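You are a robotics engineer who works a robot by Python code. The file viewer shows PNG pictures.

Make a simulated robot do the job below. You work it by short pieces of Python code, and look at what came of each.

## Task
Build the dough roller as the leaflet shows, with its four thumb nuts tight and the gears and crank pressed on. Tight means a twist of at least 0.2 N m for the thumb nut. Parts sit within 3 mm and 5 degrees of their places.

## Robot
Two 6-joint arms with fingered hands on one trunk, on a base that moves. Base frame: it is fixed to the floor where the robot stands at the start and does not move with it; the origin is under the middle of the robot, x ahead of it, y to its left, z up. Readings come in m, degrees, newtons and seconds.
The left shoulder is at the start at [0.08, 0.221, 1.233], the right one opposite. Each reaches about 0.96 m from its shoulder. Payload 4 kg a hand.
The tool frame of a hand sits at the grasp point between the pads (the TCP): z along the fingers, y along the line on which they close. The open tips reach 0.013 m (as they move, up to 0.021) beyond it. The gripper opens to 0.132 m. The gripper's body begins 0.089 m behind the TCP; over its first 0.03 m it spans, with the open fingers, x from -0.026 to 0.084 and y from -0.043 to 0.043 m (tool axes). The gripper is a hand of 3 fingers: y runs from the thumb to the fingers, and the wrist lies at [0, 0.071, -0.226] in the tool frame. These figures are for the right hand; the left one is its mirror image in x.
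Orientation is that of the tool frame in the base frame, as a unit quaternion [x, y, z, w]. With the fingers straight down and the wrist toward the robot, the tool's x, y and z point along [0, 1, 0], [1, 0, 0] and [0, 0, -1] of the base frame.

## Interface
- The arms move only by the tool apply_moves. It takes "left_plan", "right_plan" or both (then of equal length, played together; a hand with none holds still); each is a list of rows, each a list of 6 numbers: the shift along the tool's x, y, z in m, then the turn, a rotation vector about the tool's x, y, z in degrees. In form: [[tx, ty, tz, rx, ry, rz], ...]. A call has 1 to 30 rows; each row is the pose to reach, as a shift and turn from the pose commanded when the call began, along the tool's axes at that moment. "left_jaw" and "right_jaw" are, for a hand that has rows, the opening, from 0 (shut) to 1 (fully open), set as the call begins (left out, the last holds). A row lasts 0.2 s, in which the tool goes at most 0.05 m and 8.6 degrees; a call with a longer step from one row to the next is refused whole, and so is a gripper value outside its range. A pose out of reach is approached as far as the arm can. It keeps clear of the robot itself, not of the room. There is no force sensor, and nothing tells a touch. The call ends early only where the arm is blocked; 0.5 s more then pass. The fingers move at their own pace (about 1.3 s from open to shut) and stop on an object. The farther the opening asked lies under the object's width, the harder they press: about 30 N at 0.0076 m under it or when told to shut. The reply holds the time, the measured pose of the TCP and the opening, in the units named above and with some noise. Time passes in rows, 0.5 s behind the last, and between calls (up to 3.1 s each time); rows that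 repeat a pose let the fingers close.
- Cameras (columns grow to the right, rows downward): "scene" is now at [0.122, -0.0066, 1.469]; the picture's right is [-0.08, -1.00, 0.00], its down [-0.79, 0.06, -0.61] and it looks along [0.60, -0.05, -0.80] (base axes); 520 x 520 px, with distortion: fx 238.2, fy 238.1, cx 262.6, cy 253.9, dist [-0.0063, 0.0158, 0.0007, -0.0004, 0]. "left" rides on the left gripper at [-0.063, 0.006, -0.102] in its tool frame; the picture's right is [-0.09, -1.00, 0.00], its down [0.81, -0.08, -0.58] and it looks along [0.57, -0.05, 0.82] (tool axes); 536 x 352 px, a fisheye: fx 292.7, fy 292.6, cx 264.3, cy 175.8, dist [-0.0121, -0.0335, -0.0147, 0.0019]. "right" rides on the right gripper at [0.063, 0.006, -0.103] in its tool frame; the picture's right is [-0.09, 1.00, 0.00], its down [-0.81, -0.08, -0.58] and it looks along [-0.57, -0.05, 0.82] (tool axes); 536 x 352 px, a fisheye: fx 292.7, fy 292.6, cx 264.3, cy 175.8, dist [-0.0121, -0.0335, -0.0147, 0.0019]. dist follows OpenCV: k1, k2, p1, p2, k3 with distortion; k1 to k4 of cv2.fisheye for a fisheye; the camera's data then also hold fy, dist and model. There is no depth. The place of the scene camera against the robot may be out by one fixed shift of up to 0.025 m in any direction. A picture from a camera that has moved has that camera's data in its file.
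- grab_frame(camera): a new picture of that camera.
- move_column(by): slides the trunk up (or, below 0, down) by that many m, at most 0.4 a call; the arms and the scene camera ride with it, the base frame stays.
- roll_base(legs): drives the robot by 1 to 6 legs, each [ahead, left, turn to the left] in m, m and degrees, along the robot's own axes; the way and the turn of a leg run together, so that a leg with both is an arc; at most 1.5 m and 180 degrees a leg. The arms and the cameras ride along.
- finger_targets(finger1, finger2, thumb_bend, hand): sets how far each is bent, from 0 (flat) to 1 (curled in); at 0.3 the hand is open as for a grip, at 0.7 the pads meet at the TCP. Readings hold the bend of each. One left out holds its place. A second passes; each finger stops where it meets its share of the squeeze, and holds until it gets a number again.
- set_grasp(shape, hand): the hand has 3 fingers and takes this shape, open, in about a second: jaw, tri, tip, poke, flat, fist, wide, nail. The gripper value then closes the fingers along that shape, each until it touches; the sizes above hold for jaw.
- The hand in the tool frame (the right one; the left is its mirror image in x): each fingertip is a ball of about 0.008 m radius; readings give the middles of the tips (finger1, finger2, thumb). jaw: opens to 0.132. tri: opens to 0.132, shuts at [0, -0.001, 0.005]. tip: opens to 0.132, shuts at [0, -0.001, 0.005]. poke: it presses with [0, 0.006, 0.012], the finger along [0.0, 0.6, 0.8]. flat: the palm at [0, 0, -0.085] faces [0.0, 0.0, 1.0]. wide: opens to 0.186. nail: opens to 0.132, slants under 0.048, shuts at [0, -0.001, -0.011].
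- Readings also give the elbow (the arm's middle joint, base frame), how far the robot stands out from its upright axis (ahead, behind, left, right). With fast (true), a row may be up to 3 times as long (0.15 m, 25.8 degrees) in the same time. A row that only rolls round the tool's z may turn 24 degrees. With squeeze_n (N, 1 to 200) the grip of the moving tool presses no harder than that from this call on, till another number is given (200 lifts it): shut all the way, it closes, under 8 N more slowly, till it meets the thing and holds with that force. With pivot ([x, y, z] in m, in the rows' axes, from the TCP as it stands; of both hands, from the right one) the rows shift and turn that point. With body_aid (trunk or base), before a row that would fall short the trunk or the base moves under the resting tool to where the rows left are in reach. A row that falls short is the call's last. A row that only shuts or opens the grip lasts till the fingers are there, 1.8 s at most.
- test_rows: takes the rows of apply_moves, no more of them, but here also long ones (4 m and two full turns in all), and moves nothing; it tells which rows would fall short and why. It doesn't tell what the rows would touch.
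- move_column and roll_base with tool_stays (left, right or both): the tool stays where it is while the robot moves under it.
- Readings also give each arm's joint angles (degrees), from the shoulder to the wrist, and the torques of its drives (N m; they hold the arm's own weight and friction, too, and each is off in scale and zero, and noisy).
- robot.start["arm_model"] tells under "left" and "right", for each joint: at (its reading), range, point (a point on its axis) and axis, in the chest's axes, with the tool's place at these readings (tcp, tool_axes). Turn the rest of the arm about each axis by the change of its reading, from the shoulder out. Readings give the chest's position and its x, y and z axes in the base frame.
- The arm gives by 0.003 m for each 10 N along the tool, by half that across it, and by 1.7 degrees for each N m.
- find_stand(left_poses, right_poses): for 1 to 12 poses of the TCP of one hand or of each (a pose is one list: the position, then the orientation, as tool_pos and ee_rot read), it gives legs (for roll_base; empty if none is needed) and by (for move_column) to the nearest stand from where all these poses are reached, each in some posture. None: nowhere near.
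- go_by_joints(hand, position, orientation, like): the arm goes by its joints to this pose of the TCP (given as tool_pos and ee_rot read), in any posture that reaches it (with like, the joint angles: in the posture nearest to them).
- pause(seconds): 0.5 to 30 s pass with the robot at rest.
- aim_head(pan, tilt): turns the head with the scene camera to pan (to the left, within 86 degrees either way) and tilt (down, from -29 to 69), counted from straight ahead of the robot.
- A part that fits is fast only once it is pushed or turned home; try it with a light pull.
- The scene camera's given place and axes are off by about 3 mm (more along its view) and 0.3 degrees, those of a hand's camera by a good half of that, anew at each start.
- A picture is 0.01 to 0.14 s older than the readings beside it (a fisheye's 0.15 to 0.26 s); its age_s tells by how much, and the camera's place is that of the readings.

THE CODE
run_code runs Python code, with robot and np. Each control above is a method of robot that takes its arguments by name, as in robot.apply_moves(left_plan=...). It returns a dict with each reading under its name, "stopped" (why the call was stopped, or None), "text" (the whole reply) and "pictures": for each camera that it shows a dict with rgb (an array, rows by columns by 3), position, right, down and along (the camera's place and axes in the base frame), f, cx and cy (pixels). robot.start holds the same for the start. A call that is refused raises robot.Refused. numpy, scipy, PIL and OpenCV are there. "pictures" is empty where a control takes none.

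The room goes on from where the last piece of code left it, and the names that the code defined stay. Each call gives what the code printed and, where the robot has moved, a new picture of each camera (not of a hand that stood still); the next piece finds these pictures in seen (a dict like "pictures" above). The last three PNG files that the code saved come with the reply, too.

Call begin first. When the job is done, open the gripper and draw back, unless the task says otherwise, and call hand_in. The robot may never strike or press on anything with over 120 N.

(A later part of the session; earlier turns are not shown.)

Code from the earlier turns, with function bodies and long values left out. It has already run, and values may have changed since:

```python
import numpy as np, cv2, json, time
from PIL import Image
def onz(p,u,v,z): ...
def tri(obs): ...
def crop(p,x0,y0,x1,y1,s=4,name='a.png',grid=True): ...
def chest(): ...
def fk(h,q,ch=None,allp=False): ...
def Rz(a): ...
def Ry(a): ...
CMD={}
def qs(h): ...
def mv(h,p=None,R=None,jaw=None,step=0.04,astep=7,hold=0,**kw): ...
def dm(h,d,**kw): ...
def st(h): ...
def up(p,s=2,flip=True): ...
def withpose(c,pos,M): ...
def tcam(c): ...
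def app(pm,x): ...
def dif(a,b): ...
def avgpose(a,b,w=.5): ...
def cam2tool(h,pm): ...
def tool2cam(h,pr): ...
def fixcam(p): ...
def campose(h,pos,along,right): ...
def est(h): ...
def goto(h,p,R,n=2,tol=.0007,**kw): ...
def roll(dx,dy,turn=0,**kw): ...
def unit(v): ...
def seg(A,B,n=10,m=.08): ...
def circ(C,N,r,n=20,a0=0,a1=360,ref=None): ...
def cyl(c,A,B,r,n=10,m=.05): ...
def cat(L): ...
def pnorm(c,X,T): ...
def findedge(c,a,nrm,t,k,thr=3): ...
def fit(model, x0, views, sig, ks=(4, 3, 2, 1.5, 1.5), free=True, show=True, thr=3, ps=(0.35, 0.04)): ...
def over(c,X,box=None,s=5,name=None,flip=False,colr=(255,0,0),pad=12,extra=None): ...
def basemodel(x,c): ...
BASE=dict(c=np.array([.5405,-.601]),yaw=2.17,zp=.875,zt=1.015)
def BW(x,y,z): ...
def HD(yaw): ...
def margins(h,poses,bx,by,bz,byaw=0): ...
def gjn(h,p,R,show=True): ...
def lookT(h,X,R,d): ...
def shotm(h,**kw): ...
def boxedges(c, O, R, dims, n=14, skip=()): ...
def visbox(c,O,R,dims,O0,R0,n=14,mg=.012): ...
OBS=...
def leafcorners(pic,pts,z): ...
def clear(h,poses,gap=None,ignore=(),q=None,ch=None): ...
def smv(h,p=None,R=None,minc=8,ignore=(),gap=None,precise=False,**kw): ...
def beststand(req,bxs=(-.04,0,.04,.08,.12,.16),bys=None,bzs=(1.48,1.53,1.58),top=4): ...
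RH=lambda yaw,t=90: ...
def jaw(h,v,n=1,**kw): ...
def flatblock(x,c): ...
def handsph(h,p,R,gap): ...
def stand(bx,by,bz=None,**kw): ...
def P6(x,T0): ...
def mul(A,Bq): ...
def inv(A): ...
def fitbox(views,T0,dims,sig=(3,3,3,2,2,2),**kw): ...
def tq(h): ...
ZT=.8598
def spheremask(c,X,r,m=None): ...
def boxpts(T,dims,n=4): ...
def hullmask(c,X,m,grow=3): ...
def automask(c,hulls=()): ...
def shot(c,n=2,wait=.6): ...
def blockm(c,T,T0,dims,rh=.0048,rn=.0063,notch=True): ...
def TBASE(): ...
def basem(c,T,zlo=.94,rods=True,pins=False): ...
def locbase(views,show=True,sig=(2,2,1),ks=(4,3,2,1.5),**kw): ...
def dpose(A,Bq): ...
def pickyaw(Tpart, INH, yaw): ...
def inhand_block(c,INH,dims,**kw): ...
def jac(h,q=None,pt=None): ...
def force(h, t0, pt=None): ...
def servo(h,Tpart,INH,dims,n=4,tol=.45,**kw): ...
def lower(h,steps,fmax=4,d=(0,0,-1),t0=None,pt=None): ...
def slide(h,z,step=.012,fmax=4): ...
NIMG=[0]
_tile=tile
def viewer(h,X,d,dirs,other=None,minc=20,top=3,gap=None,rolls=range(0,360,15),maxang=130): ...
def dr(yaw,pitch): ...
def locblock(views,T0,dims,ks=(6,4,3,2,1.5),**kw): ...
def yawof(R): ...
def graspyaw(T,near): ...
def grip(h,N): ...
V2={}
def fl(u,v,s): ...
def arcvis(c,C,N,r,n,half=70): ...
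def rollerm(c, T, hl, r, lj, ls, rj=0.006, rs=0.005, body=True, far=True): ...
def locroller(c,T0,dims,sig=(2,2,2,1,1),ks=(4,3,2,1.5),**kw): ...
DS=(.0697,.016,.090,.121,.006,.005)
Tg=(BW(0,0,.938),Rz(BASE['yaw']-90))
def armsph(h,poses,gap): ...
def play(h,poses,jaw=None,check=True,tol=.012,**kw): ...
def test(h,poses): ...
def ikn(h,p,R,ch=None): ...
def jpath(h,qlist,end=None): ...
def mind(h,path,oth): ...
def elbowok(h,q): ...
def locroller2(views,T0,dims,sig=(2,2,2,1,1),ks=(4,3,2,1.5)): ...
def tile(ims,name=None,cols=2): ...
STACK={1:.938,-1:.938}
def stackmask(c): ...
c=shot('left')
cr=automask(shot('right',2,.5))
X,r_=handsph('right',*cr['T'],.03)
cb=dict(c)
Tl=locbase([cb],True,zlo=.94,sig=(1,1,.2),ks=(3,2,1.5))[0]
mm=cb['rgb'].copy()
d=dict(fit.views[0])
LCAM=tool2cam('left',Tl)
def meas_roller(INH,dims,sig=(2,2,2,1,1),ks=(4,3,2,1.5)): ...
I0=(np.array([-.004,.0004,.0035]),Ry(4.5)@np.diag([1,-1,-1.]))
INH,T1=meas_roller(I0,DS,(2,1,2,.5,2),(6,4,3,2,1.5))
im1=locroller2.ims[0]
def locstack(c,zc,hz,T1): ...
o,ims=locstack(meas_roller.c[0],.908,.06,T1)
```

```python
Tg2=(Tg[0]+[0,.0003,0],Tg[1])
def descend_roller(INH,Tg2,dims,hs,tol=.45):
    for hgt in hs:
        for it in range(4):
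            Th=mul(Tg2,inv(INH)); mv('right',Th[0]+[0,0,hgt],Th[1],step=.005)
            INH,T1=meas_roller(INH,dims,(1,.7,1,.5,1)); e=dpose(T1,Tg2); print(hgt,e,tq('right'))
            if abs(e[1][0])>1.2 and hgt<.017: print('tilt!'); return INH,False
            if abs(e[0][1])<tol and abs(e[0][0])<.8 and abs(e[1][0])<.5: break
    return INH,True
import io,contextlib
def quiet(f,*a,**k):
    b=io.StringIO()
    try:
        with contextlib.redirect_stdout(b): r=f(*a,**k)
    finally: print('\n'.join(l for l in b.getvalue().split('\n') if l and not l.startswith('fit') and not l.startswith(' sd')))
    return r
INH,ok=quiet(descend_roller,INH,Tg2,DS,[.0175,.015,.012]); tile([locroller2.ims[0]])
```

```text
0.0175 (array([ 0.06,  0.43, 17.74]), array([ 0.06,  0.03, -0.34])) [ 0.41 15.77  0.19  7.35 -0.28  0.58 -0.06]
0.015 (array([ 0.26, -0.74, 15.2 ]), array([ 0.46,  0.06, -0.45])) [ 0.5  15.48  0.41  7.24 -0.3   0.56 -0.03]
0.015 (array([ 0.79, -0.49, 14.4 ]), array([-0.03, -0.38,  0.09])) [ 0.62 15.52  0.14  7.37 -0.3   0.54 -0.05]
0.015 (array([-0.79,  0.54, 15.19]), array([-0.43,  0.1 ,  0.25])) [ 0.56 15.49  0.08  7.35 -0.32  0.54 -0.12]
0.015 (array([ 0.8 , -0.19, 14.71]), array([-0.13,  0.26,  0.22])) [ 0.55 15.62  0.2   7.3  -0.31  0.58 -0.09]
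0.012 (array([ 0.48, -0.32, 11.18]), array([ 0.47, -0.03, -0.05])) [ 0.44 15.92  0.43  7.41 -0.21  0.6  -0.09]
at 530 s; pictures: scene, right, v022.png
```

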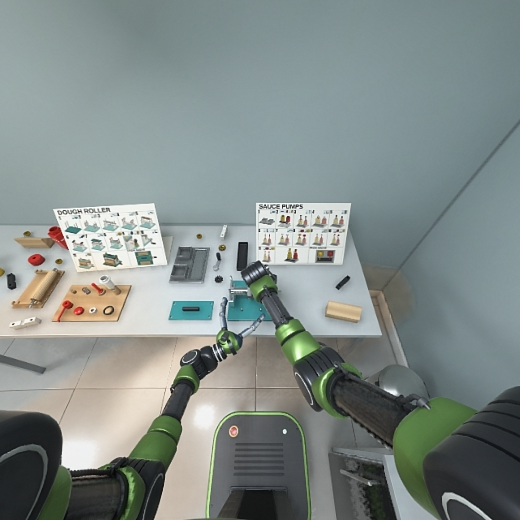

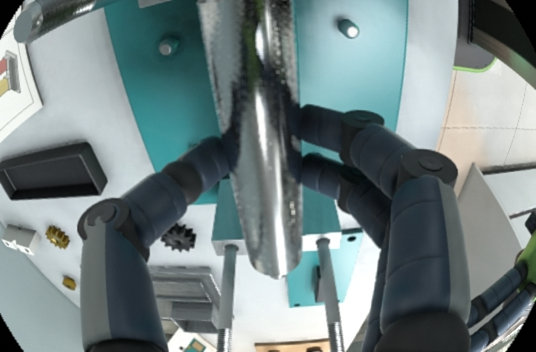

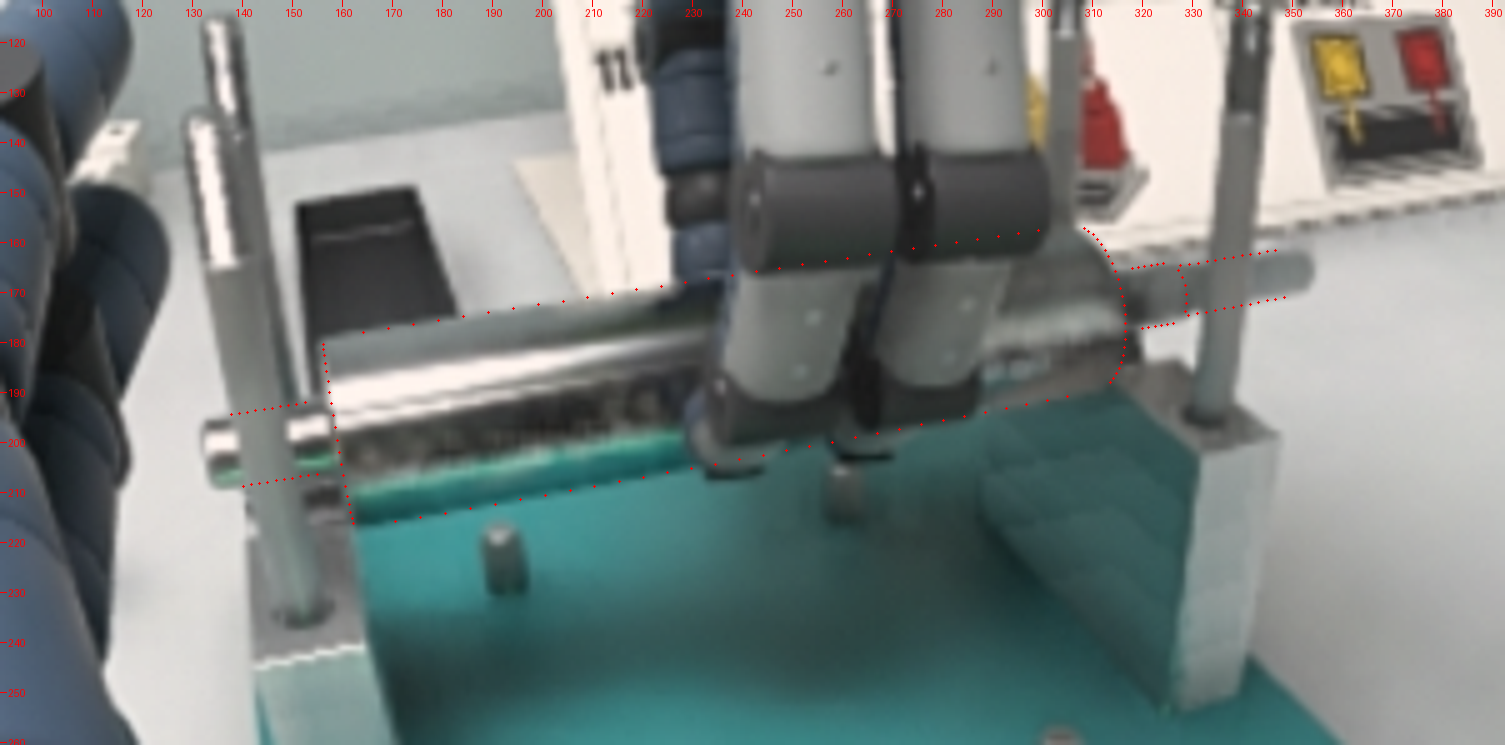

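```python
INH,ok=quiet(descend_roller,INH,Tg2,DS,[.007,.003],tol=.7)
if ok: lower('right',[.0015,.001,.001,.001],fmax=3)
INH,T1=meas_roller(INH,DS,(1,.7,1,.5,1)); print(dpose(T1,Tg2)); tile([locroller2.ims[0]])
```

```text
0.007 (array([0.1 , 0.21, 7.49]), array([ 0.25, -0.08, -0.29])) [ 0.2  15.46  0.13  6.99 -0.24  0.54 -0.04]
0.003 (array([-0.93,  1.19,  3.14]), array([-0.13,  0.1 ,  0.18])) [ 0.26 15.84  0.29  7.51 -0.24  0.62 -0.07]
0.003 (array([-0.82, -1.2 ,  3.12]), array([-0.55,  0.05,  0.08])) [ 0.36 15.91  0.29  7.32 -0.31  0.57 -0.09]
0.003 (array([-0.31,  0.04,  2.8 ]), array([-0.17, -0.29,  0.15])) [ 0.34 15.71  0.09  7.25 -0.22  0.61 -0.08]
z 0.9430 err [0.9 0.6 1.2] F [-0.4 -0.4 -0. ] [0.09 0.02 0.07]
z 0.9420 err [ 0.9 -0.7  0.5] F [-1.3 -0.1  0.9] [0.02 0.01 0.03]
z 0.9410 err [-0.2  0.7  0.8] F [-1.3 -0.9  1.1] [0.07 0.03 0.06]
z 0.9400 err [0.5 0.  0.8] F [-1.1  1.1  0.8] [-0.09 -0.06 -0.01]
fit [-0.2216 -0.0444 -0.4558 -0.0319 -0.0613] 
 sd [0.083  0.0551 0.0937 0.073  0.0829] med px 0.27 n 176/312
(array([ 0.58, -0.01, -0.63]), array([-0.28, -0.37,  0.12]))
at 539 s; pictures: scene, right, v023.png
```

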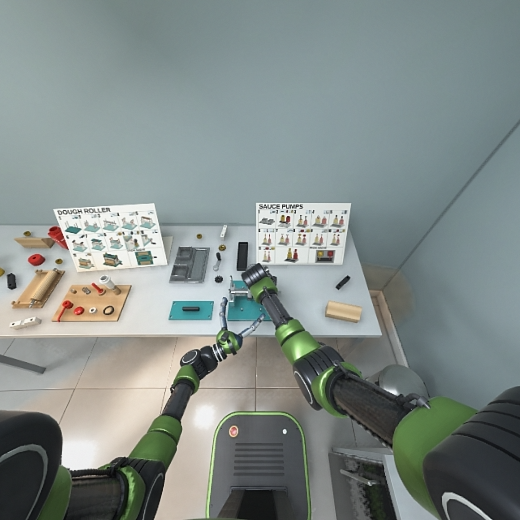

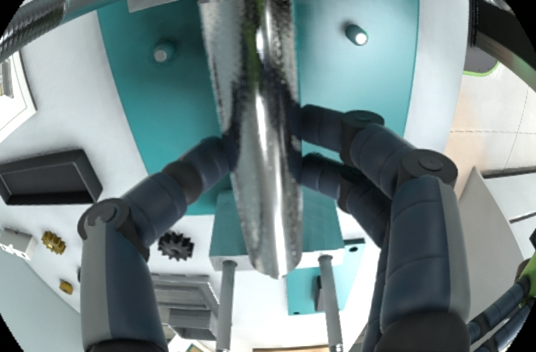

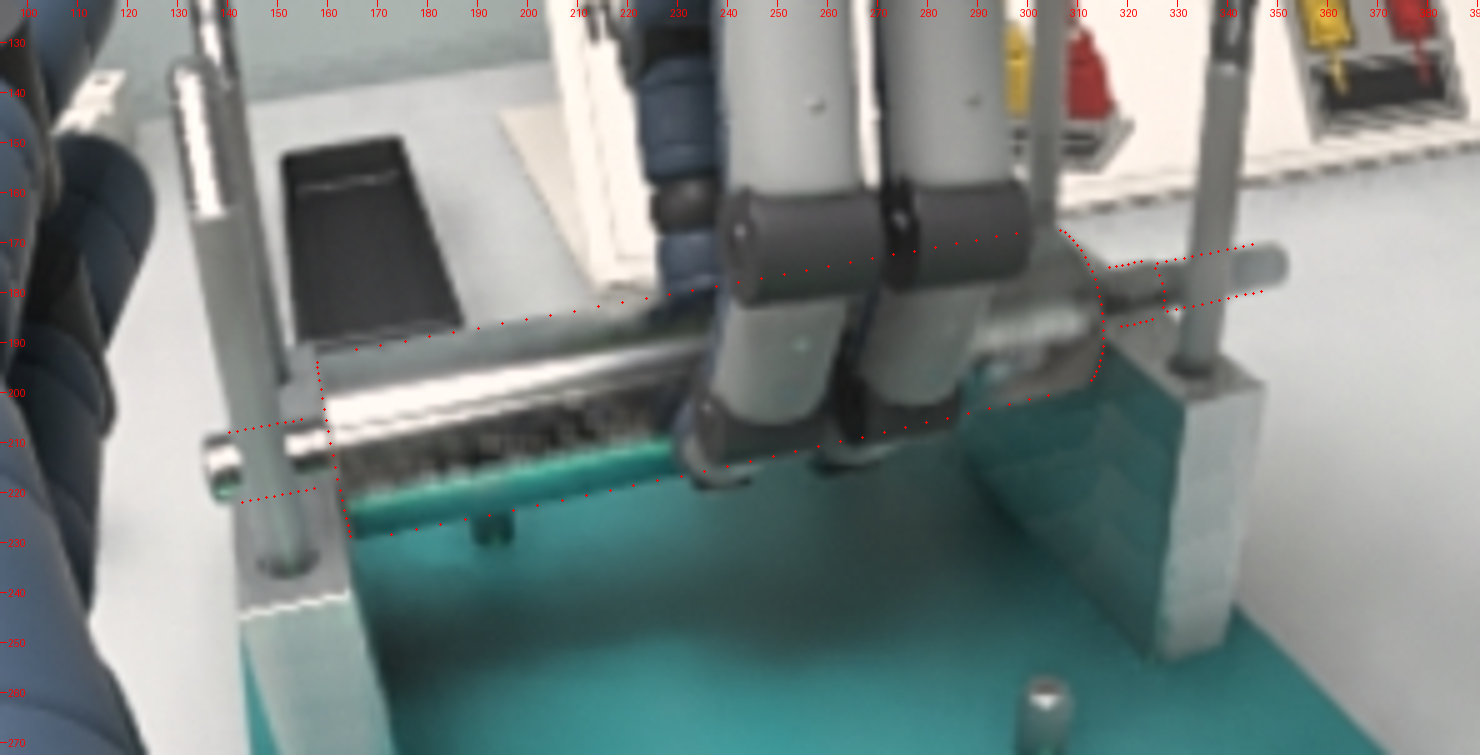

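```python
jaw('right',.4,2); dm('right',[0,0,.03],step=.01); dm('right',[0,0,.09],step=.03)
c=automask(withpose(shot('left'),*LCAM)); T1=locroller2([c],Tg2,DS,(1,.3,1,.2,1)); print(dpose(T1,Tg2)); tile([locroller2.ims[0]])
smv('left',[.44,-.35,1.12],Ry(-35)@HD(105))
```

```text
fit [-0.7083  0.1712 -0.2799  0.0918 -0.3218] 
 sd [0.1435 0.2408 0.1592 0.1791 0.1327] med px 0.24 n 135/166
(array([ 0.14,  0.71, -0.28]), array([-0.32, -0.01,  0.09]))
at 546 s; pictures: scene, right, left, v024.png
```

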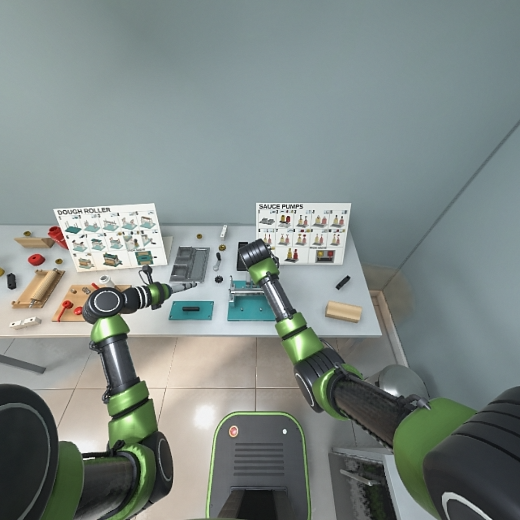

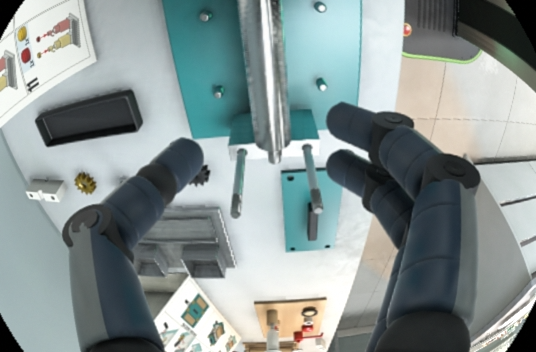

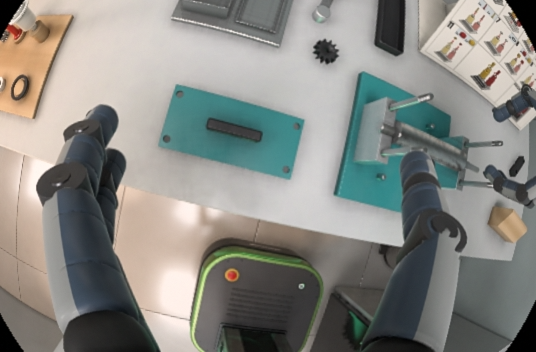

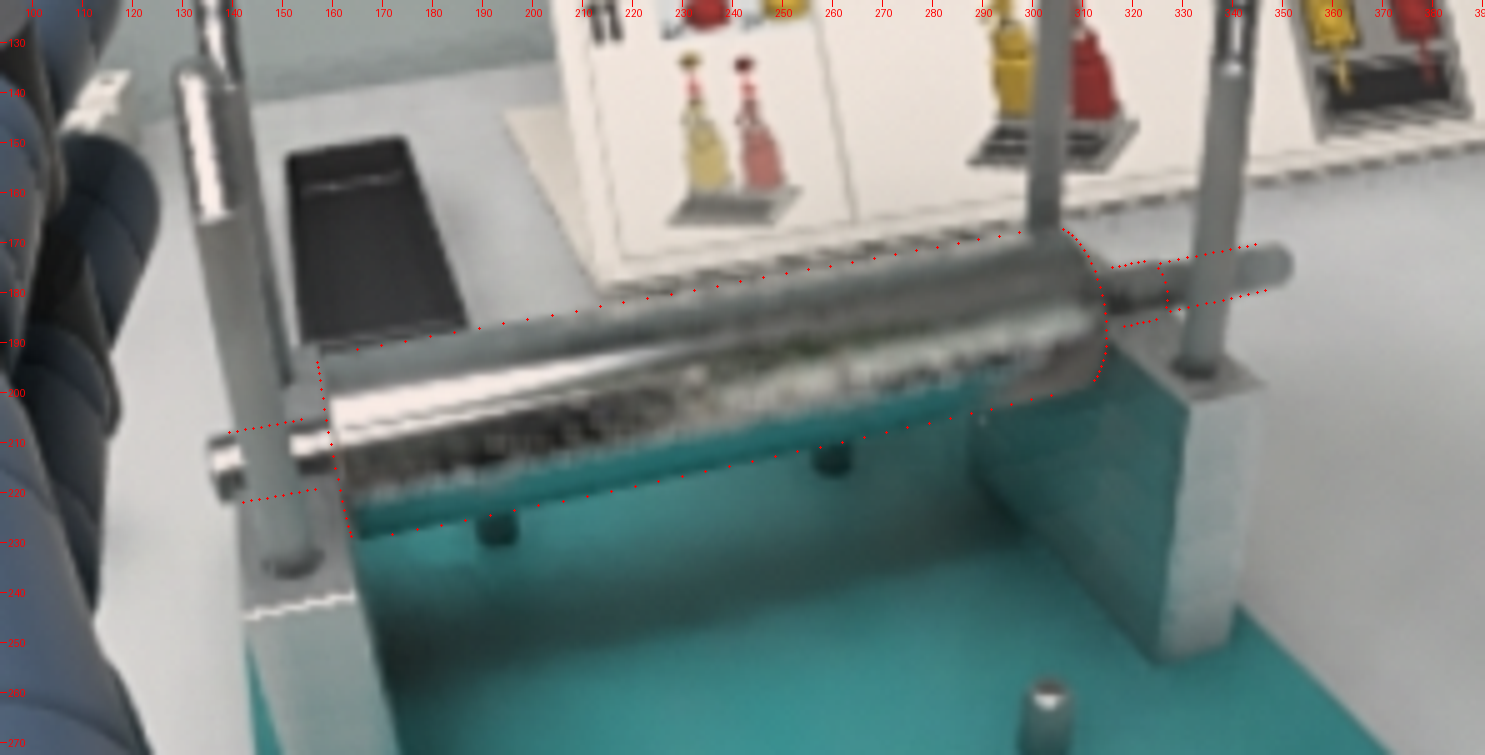

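```python
OBS['roller']=(tuple(BW(0,-.016,0)[:2]),2.2,(.016,.106),.954)
def park(h,off=(.42,.27,-.36),tilt=40):
    s=1 if h=='left' else -1; c,C=chest(); yaw=105 if (h=='left')==(qs(h)[6]>0) else 255
    if h=='right': yaw=255 if qs(h)[6]>0 else 105
    else: yaw=105 if qs(h)[6]>0 else 255
    Rb=Rz(yawof(C)); return c+Rb@np.array([off[0],s*off[1],off[2]]),Rb@Ry(-tilt)@HD(yaw)
for off in ((.42,.27,-.36),(.46,.24,-.33),(.42,.22,-.38),(.45,.22,-.3)):
  for t in (30,40,50):
    print(off,t,[(np.round(ikn(h,*park(h,off,t))[0]).tolist() if ikn(h,*park(h,off,t))[0] is not None else None,round(ikn(h,*park(h,off,t))[1])) for h in('left','right')])
c=shot('left'); tile([crop(c,160,200,360,352,5,None),crop(V2['base1'],200,140,420,352,4,None)]); print(chest()[0])
```

```text
(0.42, 0.27, -0.36) 30 [([29.0, -11.0, 0.0, 143.0, 56.0, -106.0, 95.0], 4), (None, -1)]
(0.42, 0.27, -0.36) 40 [([33.0, -18.0, 0.0, 144.0, 60.0, -97.0, 82.0], 3), (None, -1)]
(0.42, 0.27, -0.36) 50 [([37.0, -25.0, 0.0, 143.0, 66.0, -91.0, 67.0], -2), ([-7.0, -32.0, 0.0, 147.0, -50.0, -66.0, -79.0], -16)]
(0.46, 0.24, -0.33) 30 [([19.0, -3.0, 0.0, 142.0, 51.0, -104.0, 104.0], 5), ([-11.0, -5.0, 0.0, 144.0, -46.0, -100.0, -108.0], 3)]
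(0.46, 0.24, -0.33) 40 [([21.0, -11.0, 0.0, 144.0, 54.0, -94.0, 93.0], 3), ([-12.0, -13.0, 0.0, 146.0, -48.0, -89.0, -97.0], 1)]
(0.46, 0.24, -0.33) 50 [([24.0, -19.0, 0.0, 144.0, 59.0, -84.0, 79.0], 3), ([-14.0, -21.0, 0.0, 146.0, -52.0, -77.0, -83.0], 1)]
(0.42, 0.22, -0.38) 30 [([18.0, -17.0, 0.0, 144.0, 49.0, -96.0, 96.0], 3), ([-18.0, -17.0, 0.0, 144.0, -49.0, -96.0, -96.0], 3)]
(0.42, 0.22, -0.38) 40 [([20.0, -24.0, 0.0, 144.0, 53.0, -86.0, 83.0], -1), ([-21.0, -24.0, 0.0, 144.0, -53.0, -86.0, -83.0], 0)]
(0.42, 0.22, -0.38) 50 [([23.0, -31.0, 0.0, 143.0, 60.0, -77.0, 68.0], -14), ([-24.0, -31.0, 0.0, 143.0, -60.0, -77.0, -67.0], -14)]
(0.45, 0.22, -0.3) 30 [(None, -1), (None, -1)]
(0.45, 0.22, -0.3) 40 [(None, -1), (None, -1)]
(0.45, 0.22, -0.3) 50 [(None, -1), (None, -1)]
[-0.0542 -0.6534  1.5795]
at 547 s; pictures: scene, v025.png
```

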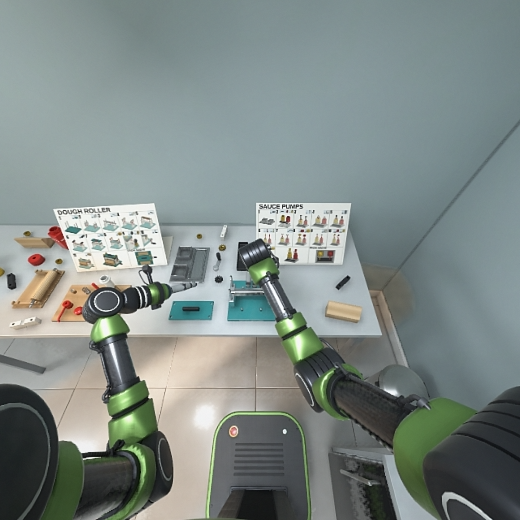

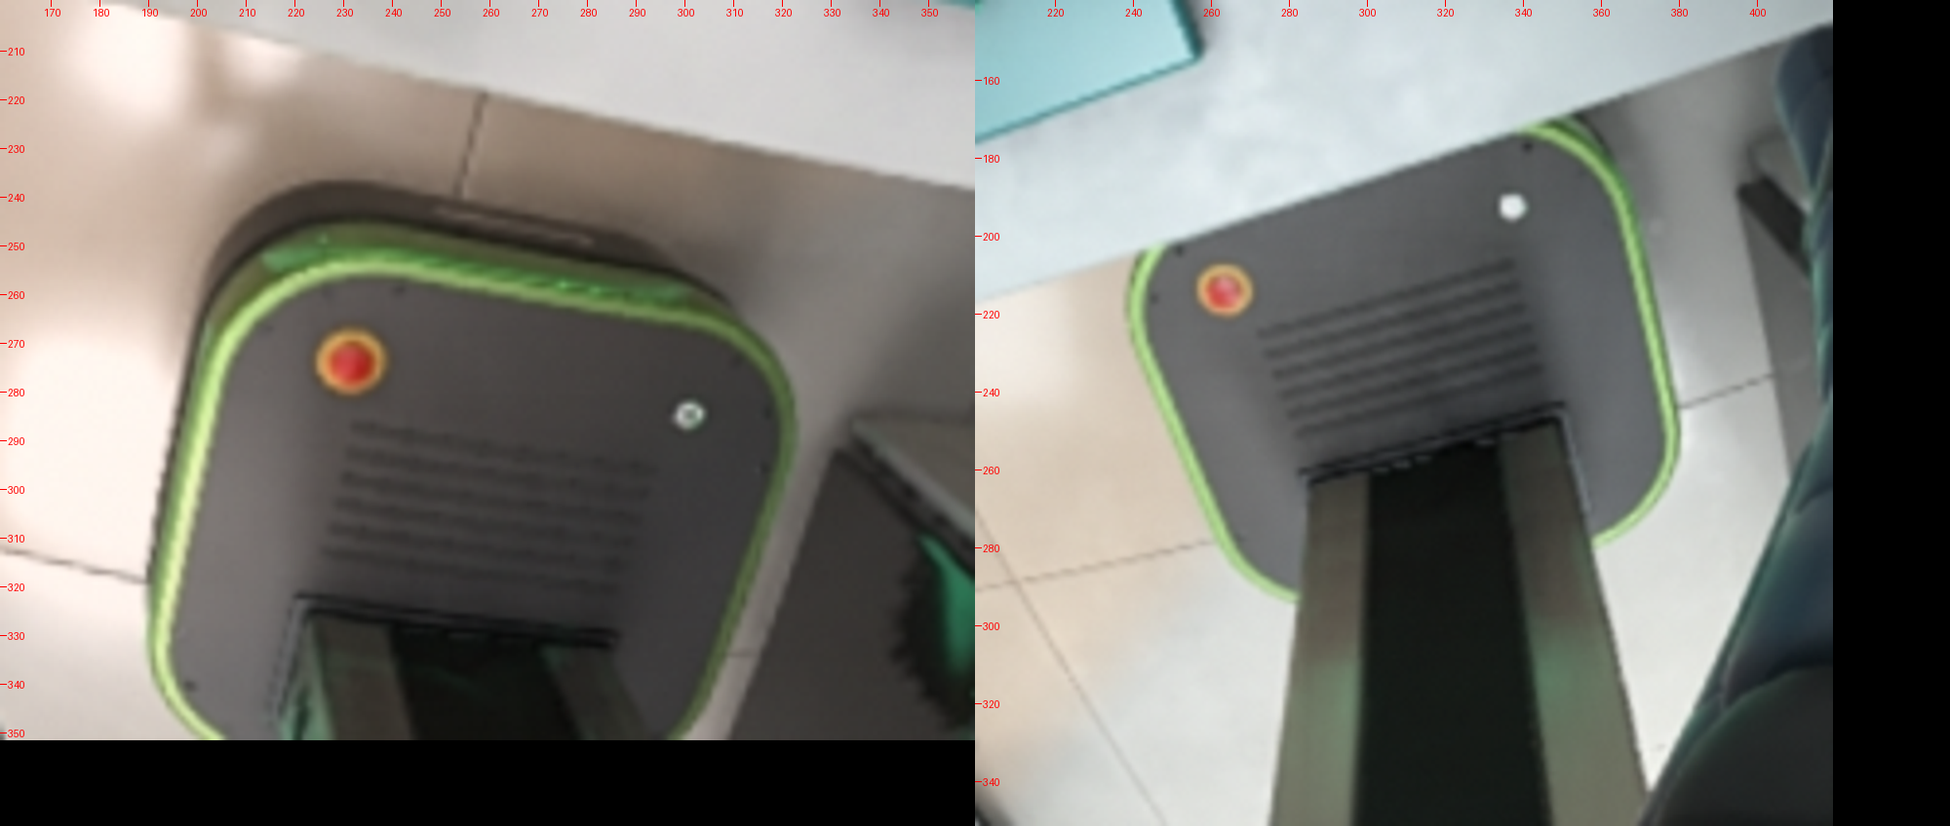

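```python
def ride_clear(bx,by,bz,ignore=(),hands=('left','right')):
    c,C=chest(); out=[]
    for h in hands:
        best=(999,'')
        tgt=np.array([bx,by,bz]); hi=max(c[2],bz)
        way=[c,np.r_[c[:2],hi],np.r_[tgt[:2],hi],tgt]
        for a,b in zip(way[:-1],way[1:]):
            for t in np.linspace(0,1,int(np.linalg.norm(b-a)/.025)+2):
                cc=a+(b-a)*t; best=min(best,clear(h,[(CMD[h][0]+cc-c,CMD[h][1])],ignore=ignore,ch=(cc,C))[0])
        out.append(best)
    return out
_stand=stand
def stand(bx,by,bz=None,minc=25,**kw):
    rc=ride_clear(bx,by,chest()[0][2] if bz is None else bz); print('ride',rc)
    assert min(rc)[0]>=minc
    _stand(bx,by,bz,**kw)
def park(h,q1=48):
    sg=1 if qs(h)[6]>0 else -1
    q=np.array([q1,-3,0,132,58,-100,80.]) if sg>0 else np.array([q1,-3,0,132,-30,-90,-115.])
    return fk(h,q)
def gopark(h,q1=48):
    p,R=park(h,q1); smv(h,p,R,minc=20)
print(park('left')[0]-chest()[0],park('right')[0]-chest()[0]); st('left'); st('right')
gopark('left'); smv('right',[.5,-.72,1.1],Ry(-10)@HD(140))
GB=(np.array([.92,-.412,.885]),Ry(-15)@HD(92))
beststand([('right',[GB,(GB[0]+[-.04,0,.15],GB[1])])],bxs=(.2,.25,.3),bys=np.arange(-.35,0,.05),bzs=(1.48,1.53))
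```

```text
[ 0.4379  0.4508 -0.3538] [ 0.3535 -0.548  -0.3933]
left t 546.8 pos [0.4392, -0.3478, 1.1204] err [-0.8  2.2  0.4] [ 0.08  0.03 -0.16] gap 0.1309 q [26.2, -8.0, 0.0, 120.0, 55.1, -90.3, 75.0]
right t 546.8 pos [0.5418, -0.6057, 1.061] err [ 0.3  0.3 -0.6] [ 0.07  0.08 -0.03] gap 0.0526 q [-26.8, 19.2, 0.0, 85.3, -14.2, -66.2, -150.4]
(30, 0.25, np.float64(-0.05), 1.53, [46, 30])
(28, 0.3, np.float64(-0.05), 1.53, [49, 28])
(27, 0.2, np.float64(-0.05), 1.48, [40, 27])
(26, 0.25, np.float64(-0.1), 1.53, [48, 26])
at 550 s; pictures: scene, right, left
```

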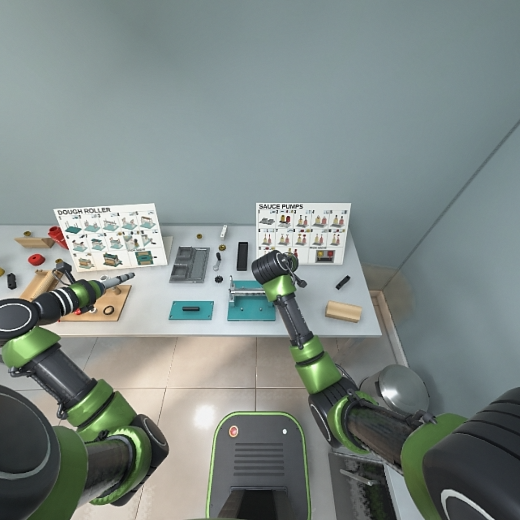

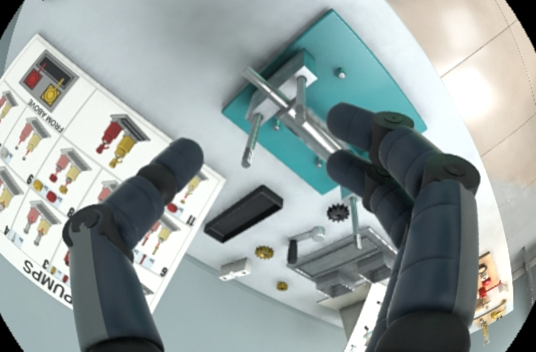

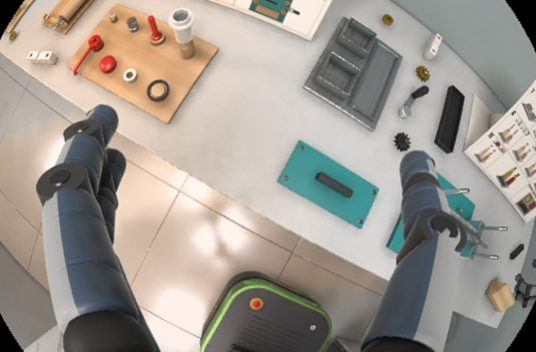

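```python
smv('right',[.43,-.89,1.17],Ry(-25)@HD(105)); jaw('right',.4)
stand(-.05,-.13); stand(.24,-.13,1.53)
K=[]
for X,R,d in (([.915,-.412,.885],Ry(-25)@HD(95),.24),([.915,-.412,.885],Ry(-5)@HD(115),.22)):
    p,R=lookT('right',X,R,d); smv('right',p,R,minc=20); K.append(automask(shot('right')))
tile([up(c,1.8) for c in K])
```

```text
ride [(250, 'pumpR'), (157, 'rod2')]
base [-0.0387, -0.1276, -0.7] [-0.0366, -0.1281, 1.5802] [0.9999, -0.0154, -0.0011] [0.506, 0.29, 0.518, 0.326]
ride [(104, 'leaf00'), (170, 'rod0')]
base [0.2393, -0.1256, -0.4] [0.238, -0.1259, 1.5791] [1.0, -0.0018, 0.0007] [0.503, 0.29, 0.52, 0.324]
Traceback (most recent call last):
  File "code89", line 6, in <module>
    p,R=lookT('right',X,R,d); smv('right',p,R,minc=20); K.append(automask(shot('right')))
                              ~~~^^^^^^^^^^^^^^^^^^^^^
  File "code35", line 50, in smv
    if c[0][0]<minc: raise Exception('too close %s'%c)
                     ^^^^^^^^^^^^^^^^^^^^^^^^^^^^^^^^^
Exception: too close [(15, 'crank'), (26, 'stand'), (60, 'table')]
at 560 s; pictures: scene, right, left
```

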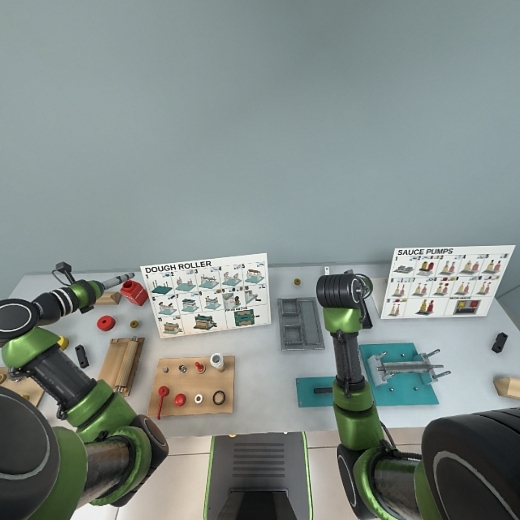

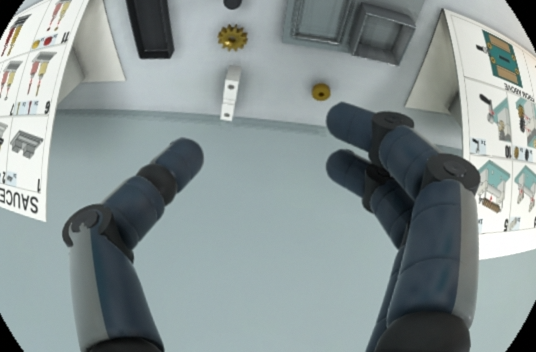

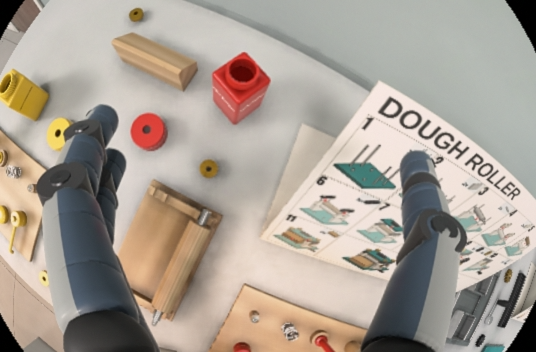

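```python
K=[]
for X,R,d in (([.915,-.412,.885],Ry(-10)@HD(95),.25),([.915,-.412,.885],Ry(0)@HD(120),.22)):
    p,R=lookT('right',X,R,d); smv('right',p,R,minc=20); K.append(automask(shot('right')))
tile([up(c,1.8) for c in K])
T0=(np.array([.905,-.412,.877]),Rz(-8))
tile([over(c,blockm(c,T0,T0,(.084,.018,.035))[0],None,6,pad=25) for c in K])
```

```text
at 564 s; pictures: scene, right, v026.png, v027.png
```

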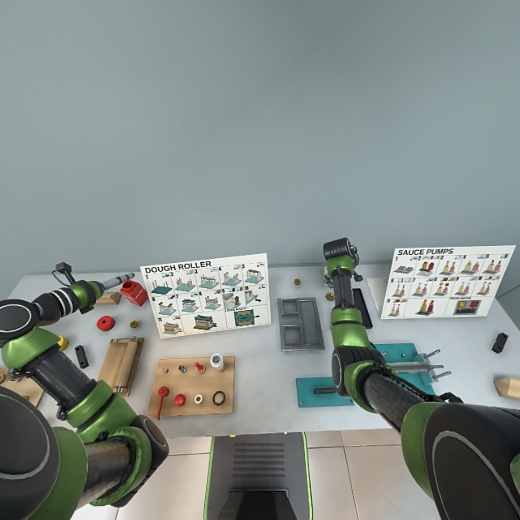

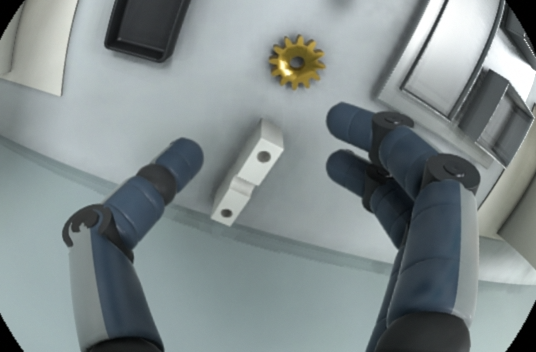

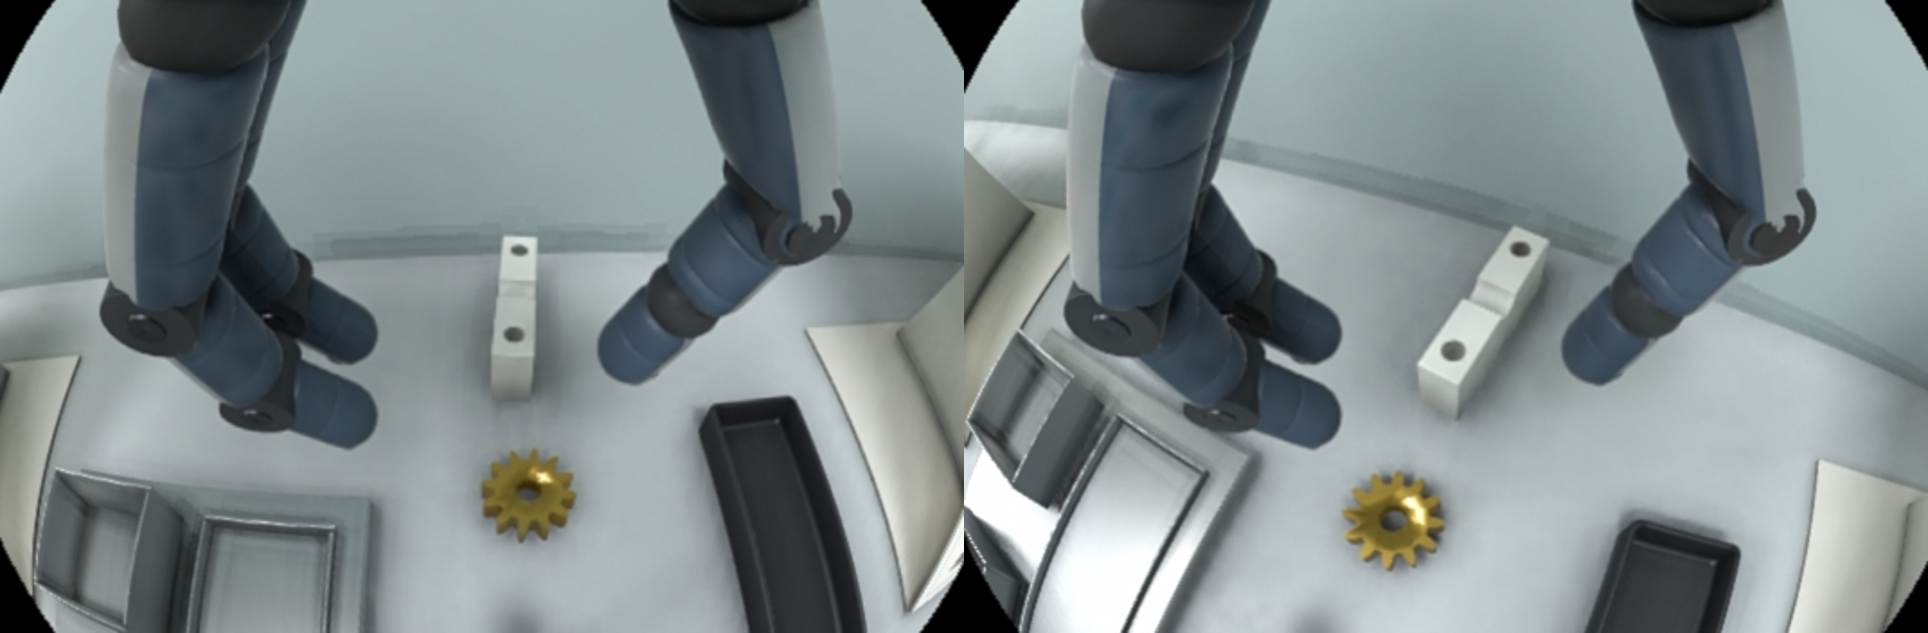

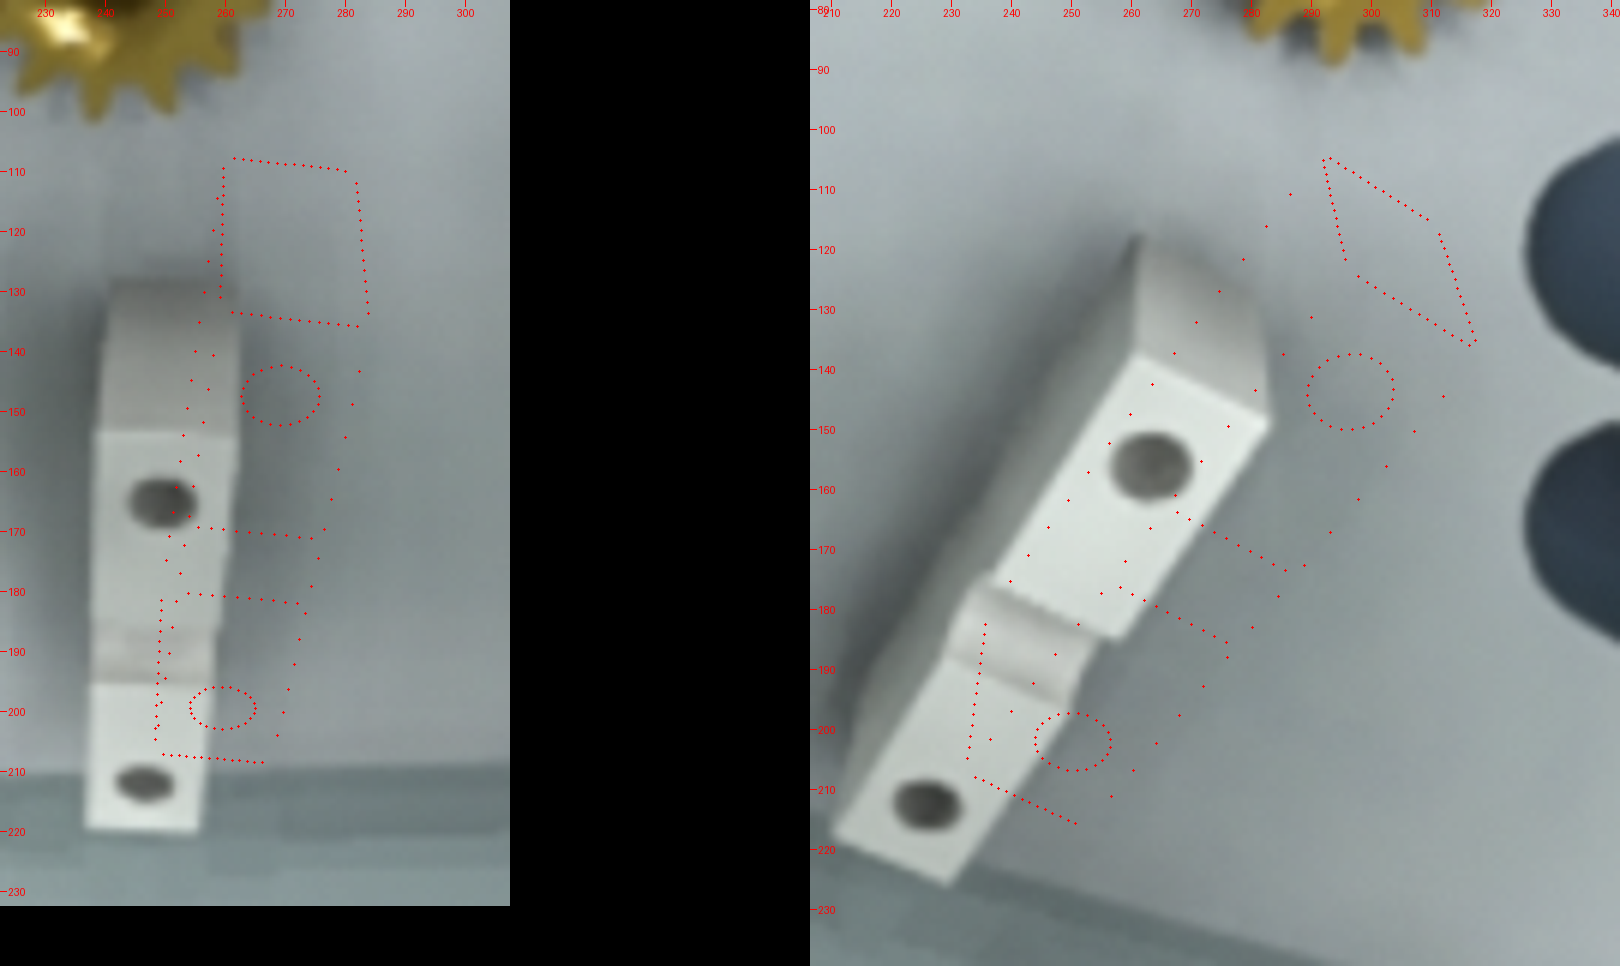

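```python
KB=K
a=tri([(K[0],249.6,165.3),(K[1],263.2,156.2)]); b=tri([(K[0],246.4,212),(K[1],226,212.5)]); print(a,b)
def fromholes(a,b,hz): return np.r_[(a[:2]+b[:2])/2,ZT+hz/2],Rz(np.degrees(np.arctan2(*(b-a)[[1,0]])))
T0=fromholes(a[0],b[0],.035)
g=lambda x:(T0[0]+np.array([x[0],x[1],0])*1e-3+[0,0,(x[3]-.035)/2],Rz(x[2])@T0[1])
f=lambda x,c: blockm(c,g(x),T0,(x[4],x[5],x[3]),x[6],x[7])
x=fit(f,[0,0,0,.035,.084,.018,.0048,.0066],K,[2,2,2,.003,.001,.001,.0005,.0005]); Tb=g(x); print(Tb[0],yawof(Tb[1]))
tile([over(c,f(x,c)[0],None,6,pad=15) for c in fit.views])
print('wall/table edge',onz(K[0],300,210,ZT),onz(K[1],330,243,ZT))
```

```text
(array([ 0.8944, -0.4235,  0.8929]), [array([-0.2, -0.2]), array([0.1, 0.4])]) (array([ 0.9541, -0.4291,  0.8932]), [array([-0.1, -0.2]), array([0.1, 0.2])])
fit [-0.4444  0.109   0.2403  0.0339  0.0842  0.0179  0.0045  0.0065] 
 sd [0.3737 0.2773 0.0911 0.0003 0.0002 0.0001 0.0001 0.0001] med px 0.14 n 347/360
[ 0.9238 -0.4262  0.8768] -5.138290426812992
wall/table edge [ 0.9944 -0.3725  0.8598] [ 0.9809 -0.3067  0.8598]
at 564 s; pictures: v028.png
```

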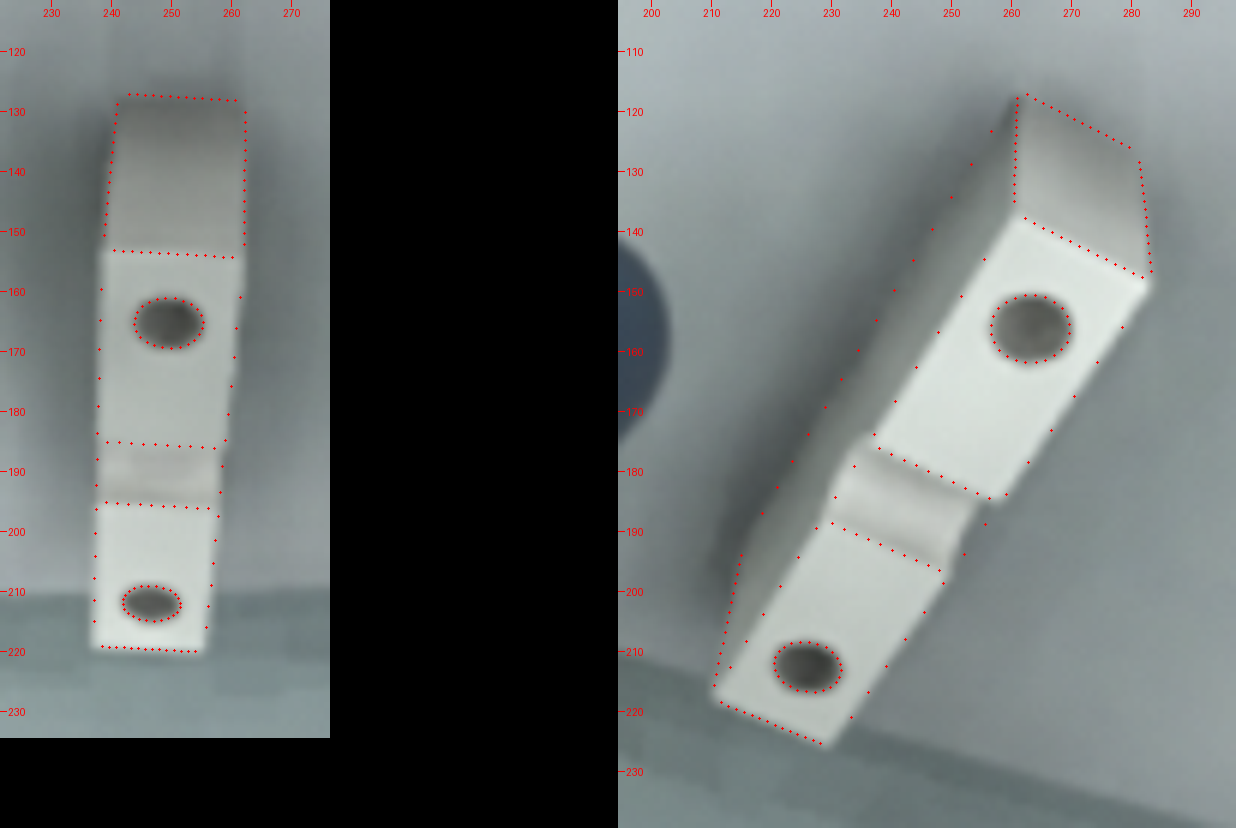

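```python
DM=(.084,.0179,.034)
def Ryt(R,t): return R@Ry(t)   # turn about the tool's closing axis
def blockgrasp(Tb,dims,near,depth=.011,tilt=0):
    y=graspyaw(Tb,near); R=HD(y)
    if tilt:
        c=[R@Ry(s*tilt) for s in(1,-1)]; R=max(c,key=lambda M:M[0,2])
    tip=np.r_[Tb[0][:2],Tb[0][2]+dims[2]/2-depth]; return tip-R[:,2]*.004,R
def pickblock(h,Tb,dims,near,depth=.011,tilt=0,N=20,op=.35,**kw):
    G=blockgrasp(Tb,dims,near,depth,tilt); jaw(h,op)
    smv(h,G[0]+[0,0,.06],G[1]); smv(h,G[0]+[0,0,.032],G[1],precise=True)
    c=automask(shot(h)); T2=locblock([c],Tb,dims,ks=(3,2,1.5),**kw); print('moved',dpose(T2,Tb)); assert np.linalg.norm(T2[0]-Tb[0])<.003 and fit.med<.5
    T2=(np.r_[T2[0][:2],Tb[0][2]],T2[1]); G=blockgrasp(T2,dims,near,depth,tilt); cl=clear(h,[G]); print(cl); assert cl[0][0]>0
    goto(h,*G,step=.012,n=1); grip(h,N)
    dm(h,[0,0,.015],step=.007); dm(h,[0,0,.045],step=.02)
    c=shot(h); I=inhand_block(c,mul(inv(G),T2),dims,**kw); print(I); tile([inhand_block.im]); return I
G=blockgrasp(Tb,DM,92,tilt=10); print(clear('right',[G],.046),ikn('right',*G))
INH=pickblock('right',Tb,DM,92,tilt=10,rh=.0046,rn=.0065)
```

```text
[(12, 'table'), (37, 'tray'), (48, 'wall')] (array([  0.4241,  38.2785,   0.    ,  31.8552, -43.6753, -70.5651, -66.3884]), np.float64(29.855200819746187))
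fit [-0.0273  0.8926 -0.4469 -0.0882] 
 sd [0.099  0.0499 0.1611 0.0858] med px 0.22 n 158/166
moved (array([-0.03,  0.89, -0.45]), array([ 0.  ,  0.  , -0.09]))
[(12, 'table'), (37, 'tray'), (48, 'wall')]
gap 0.0151 [[0.0119, 0.0139, 0.005], [-0.012, 0.0146, 0.0048], [0.0005, -0.0146, 0.0033]]
fit [ 0.2991 -0.3181  0.1164 -3.1783 -0.4209 -0.7278] 
 sd [0.0955 0.0741 0.1147 0.2242 0.1103 0.0936] med px 0.20 n 163/166
(array([ 0.0007, -0.0003,  0.0099]), array([[-0.9869, -0.003 , -0.1611],
       [-0.0119,  0.9984,  0.0546],
       [ 0.1607,  0.0558, -0.9854]]))
at 579 s; pictures: scene, right, v029.png
```

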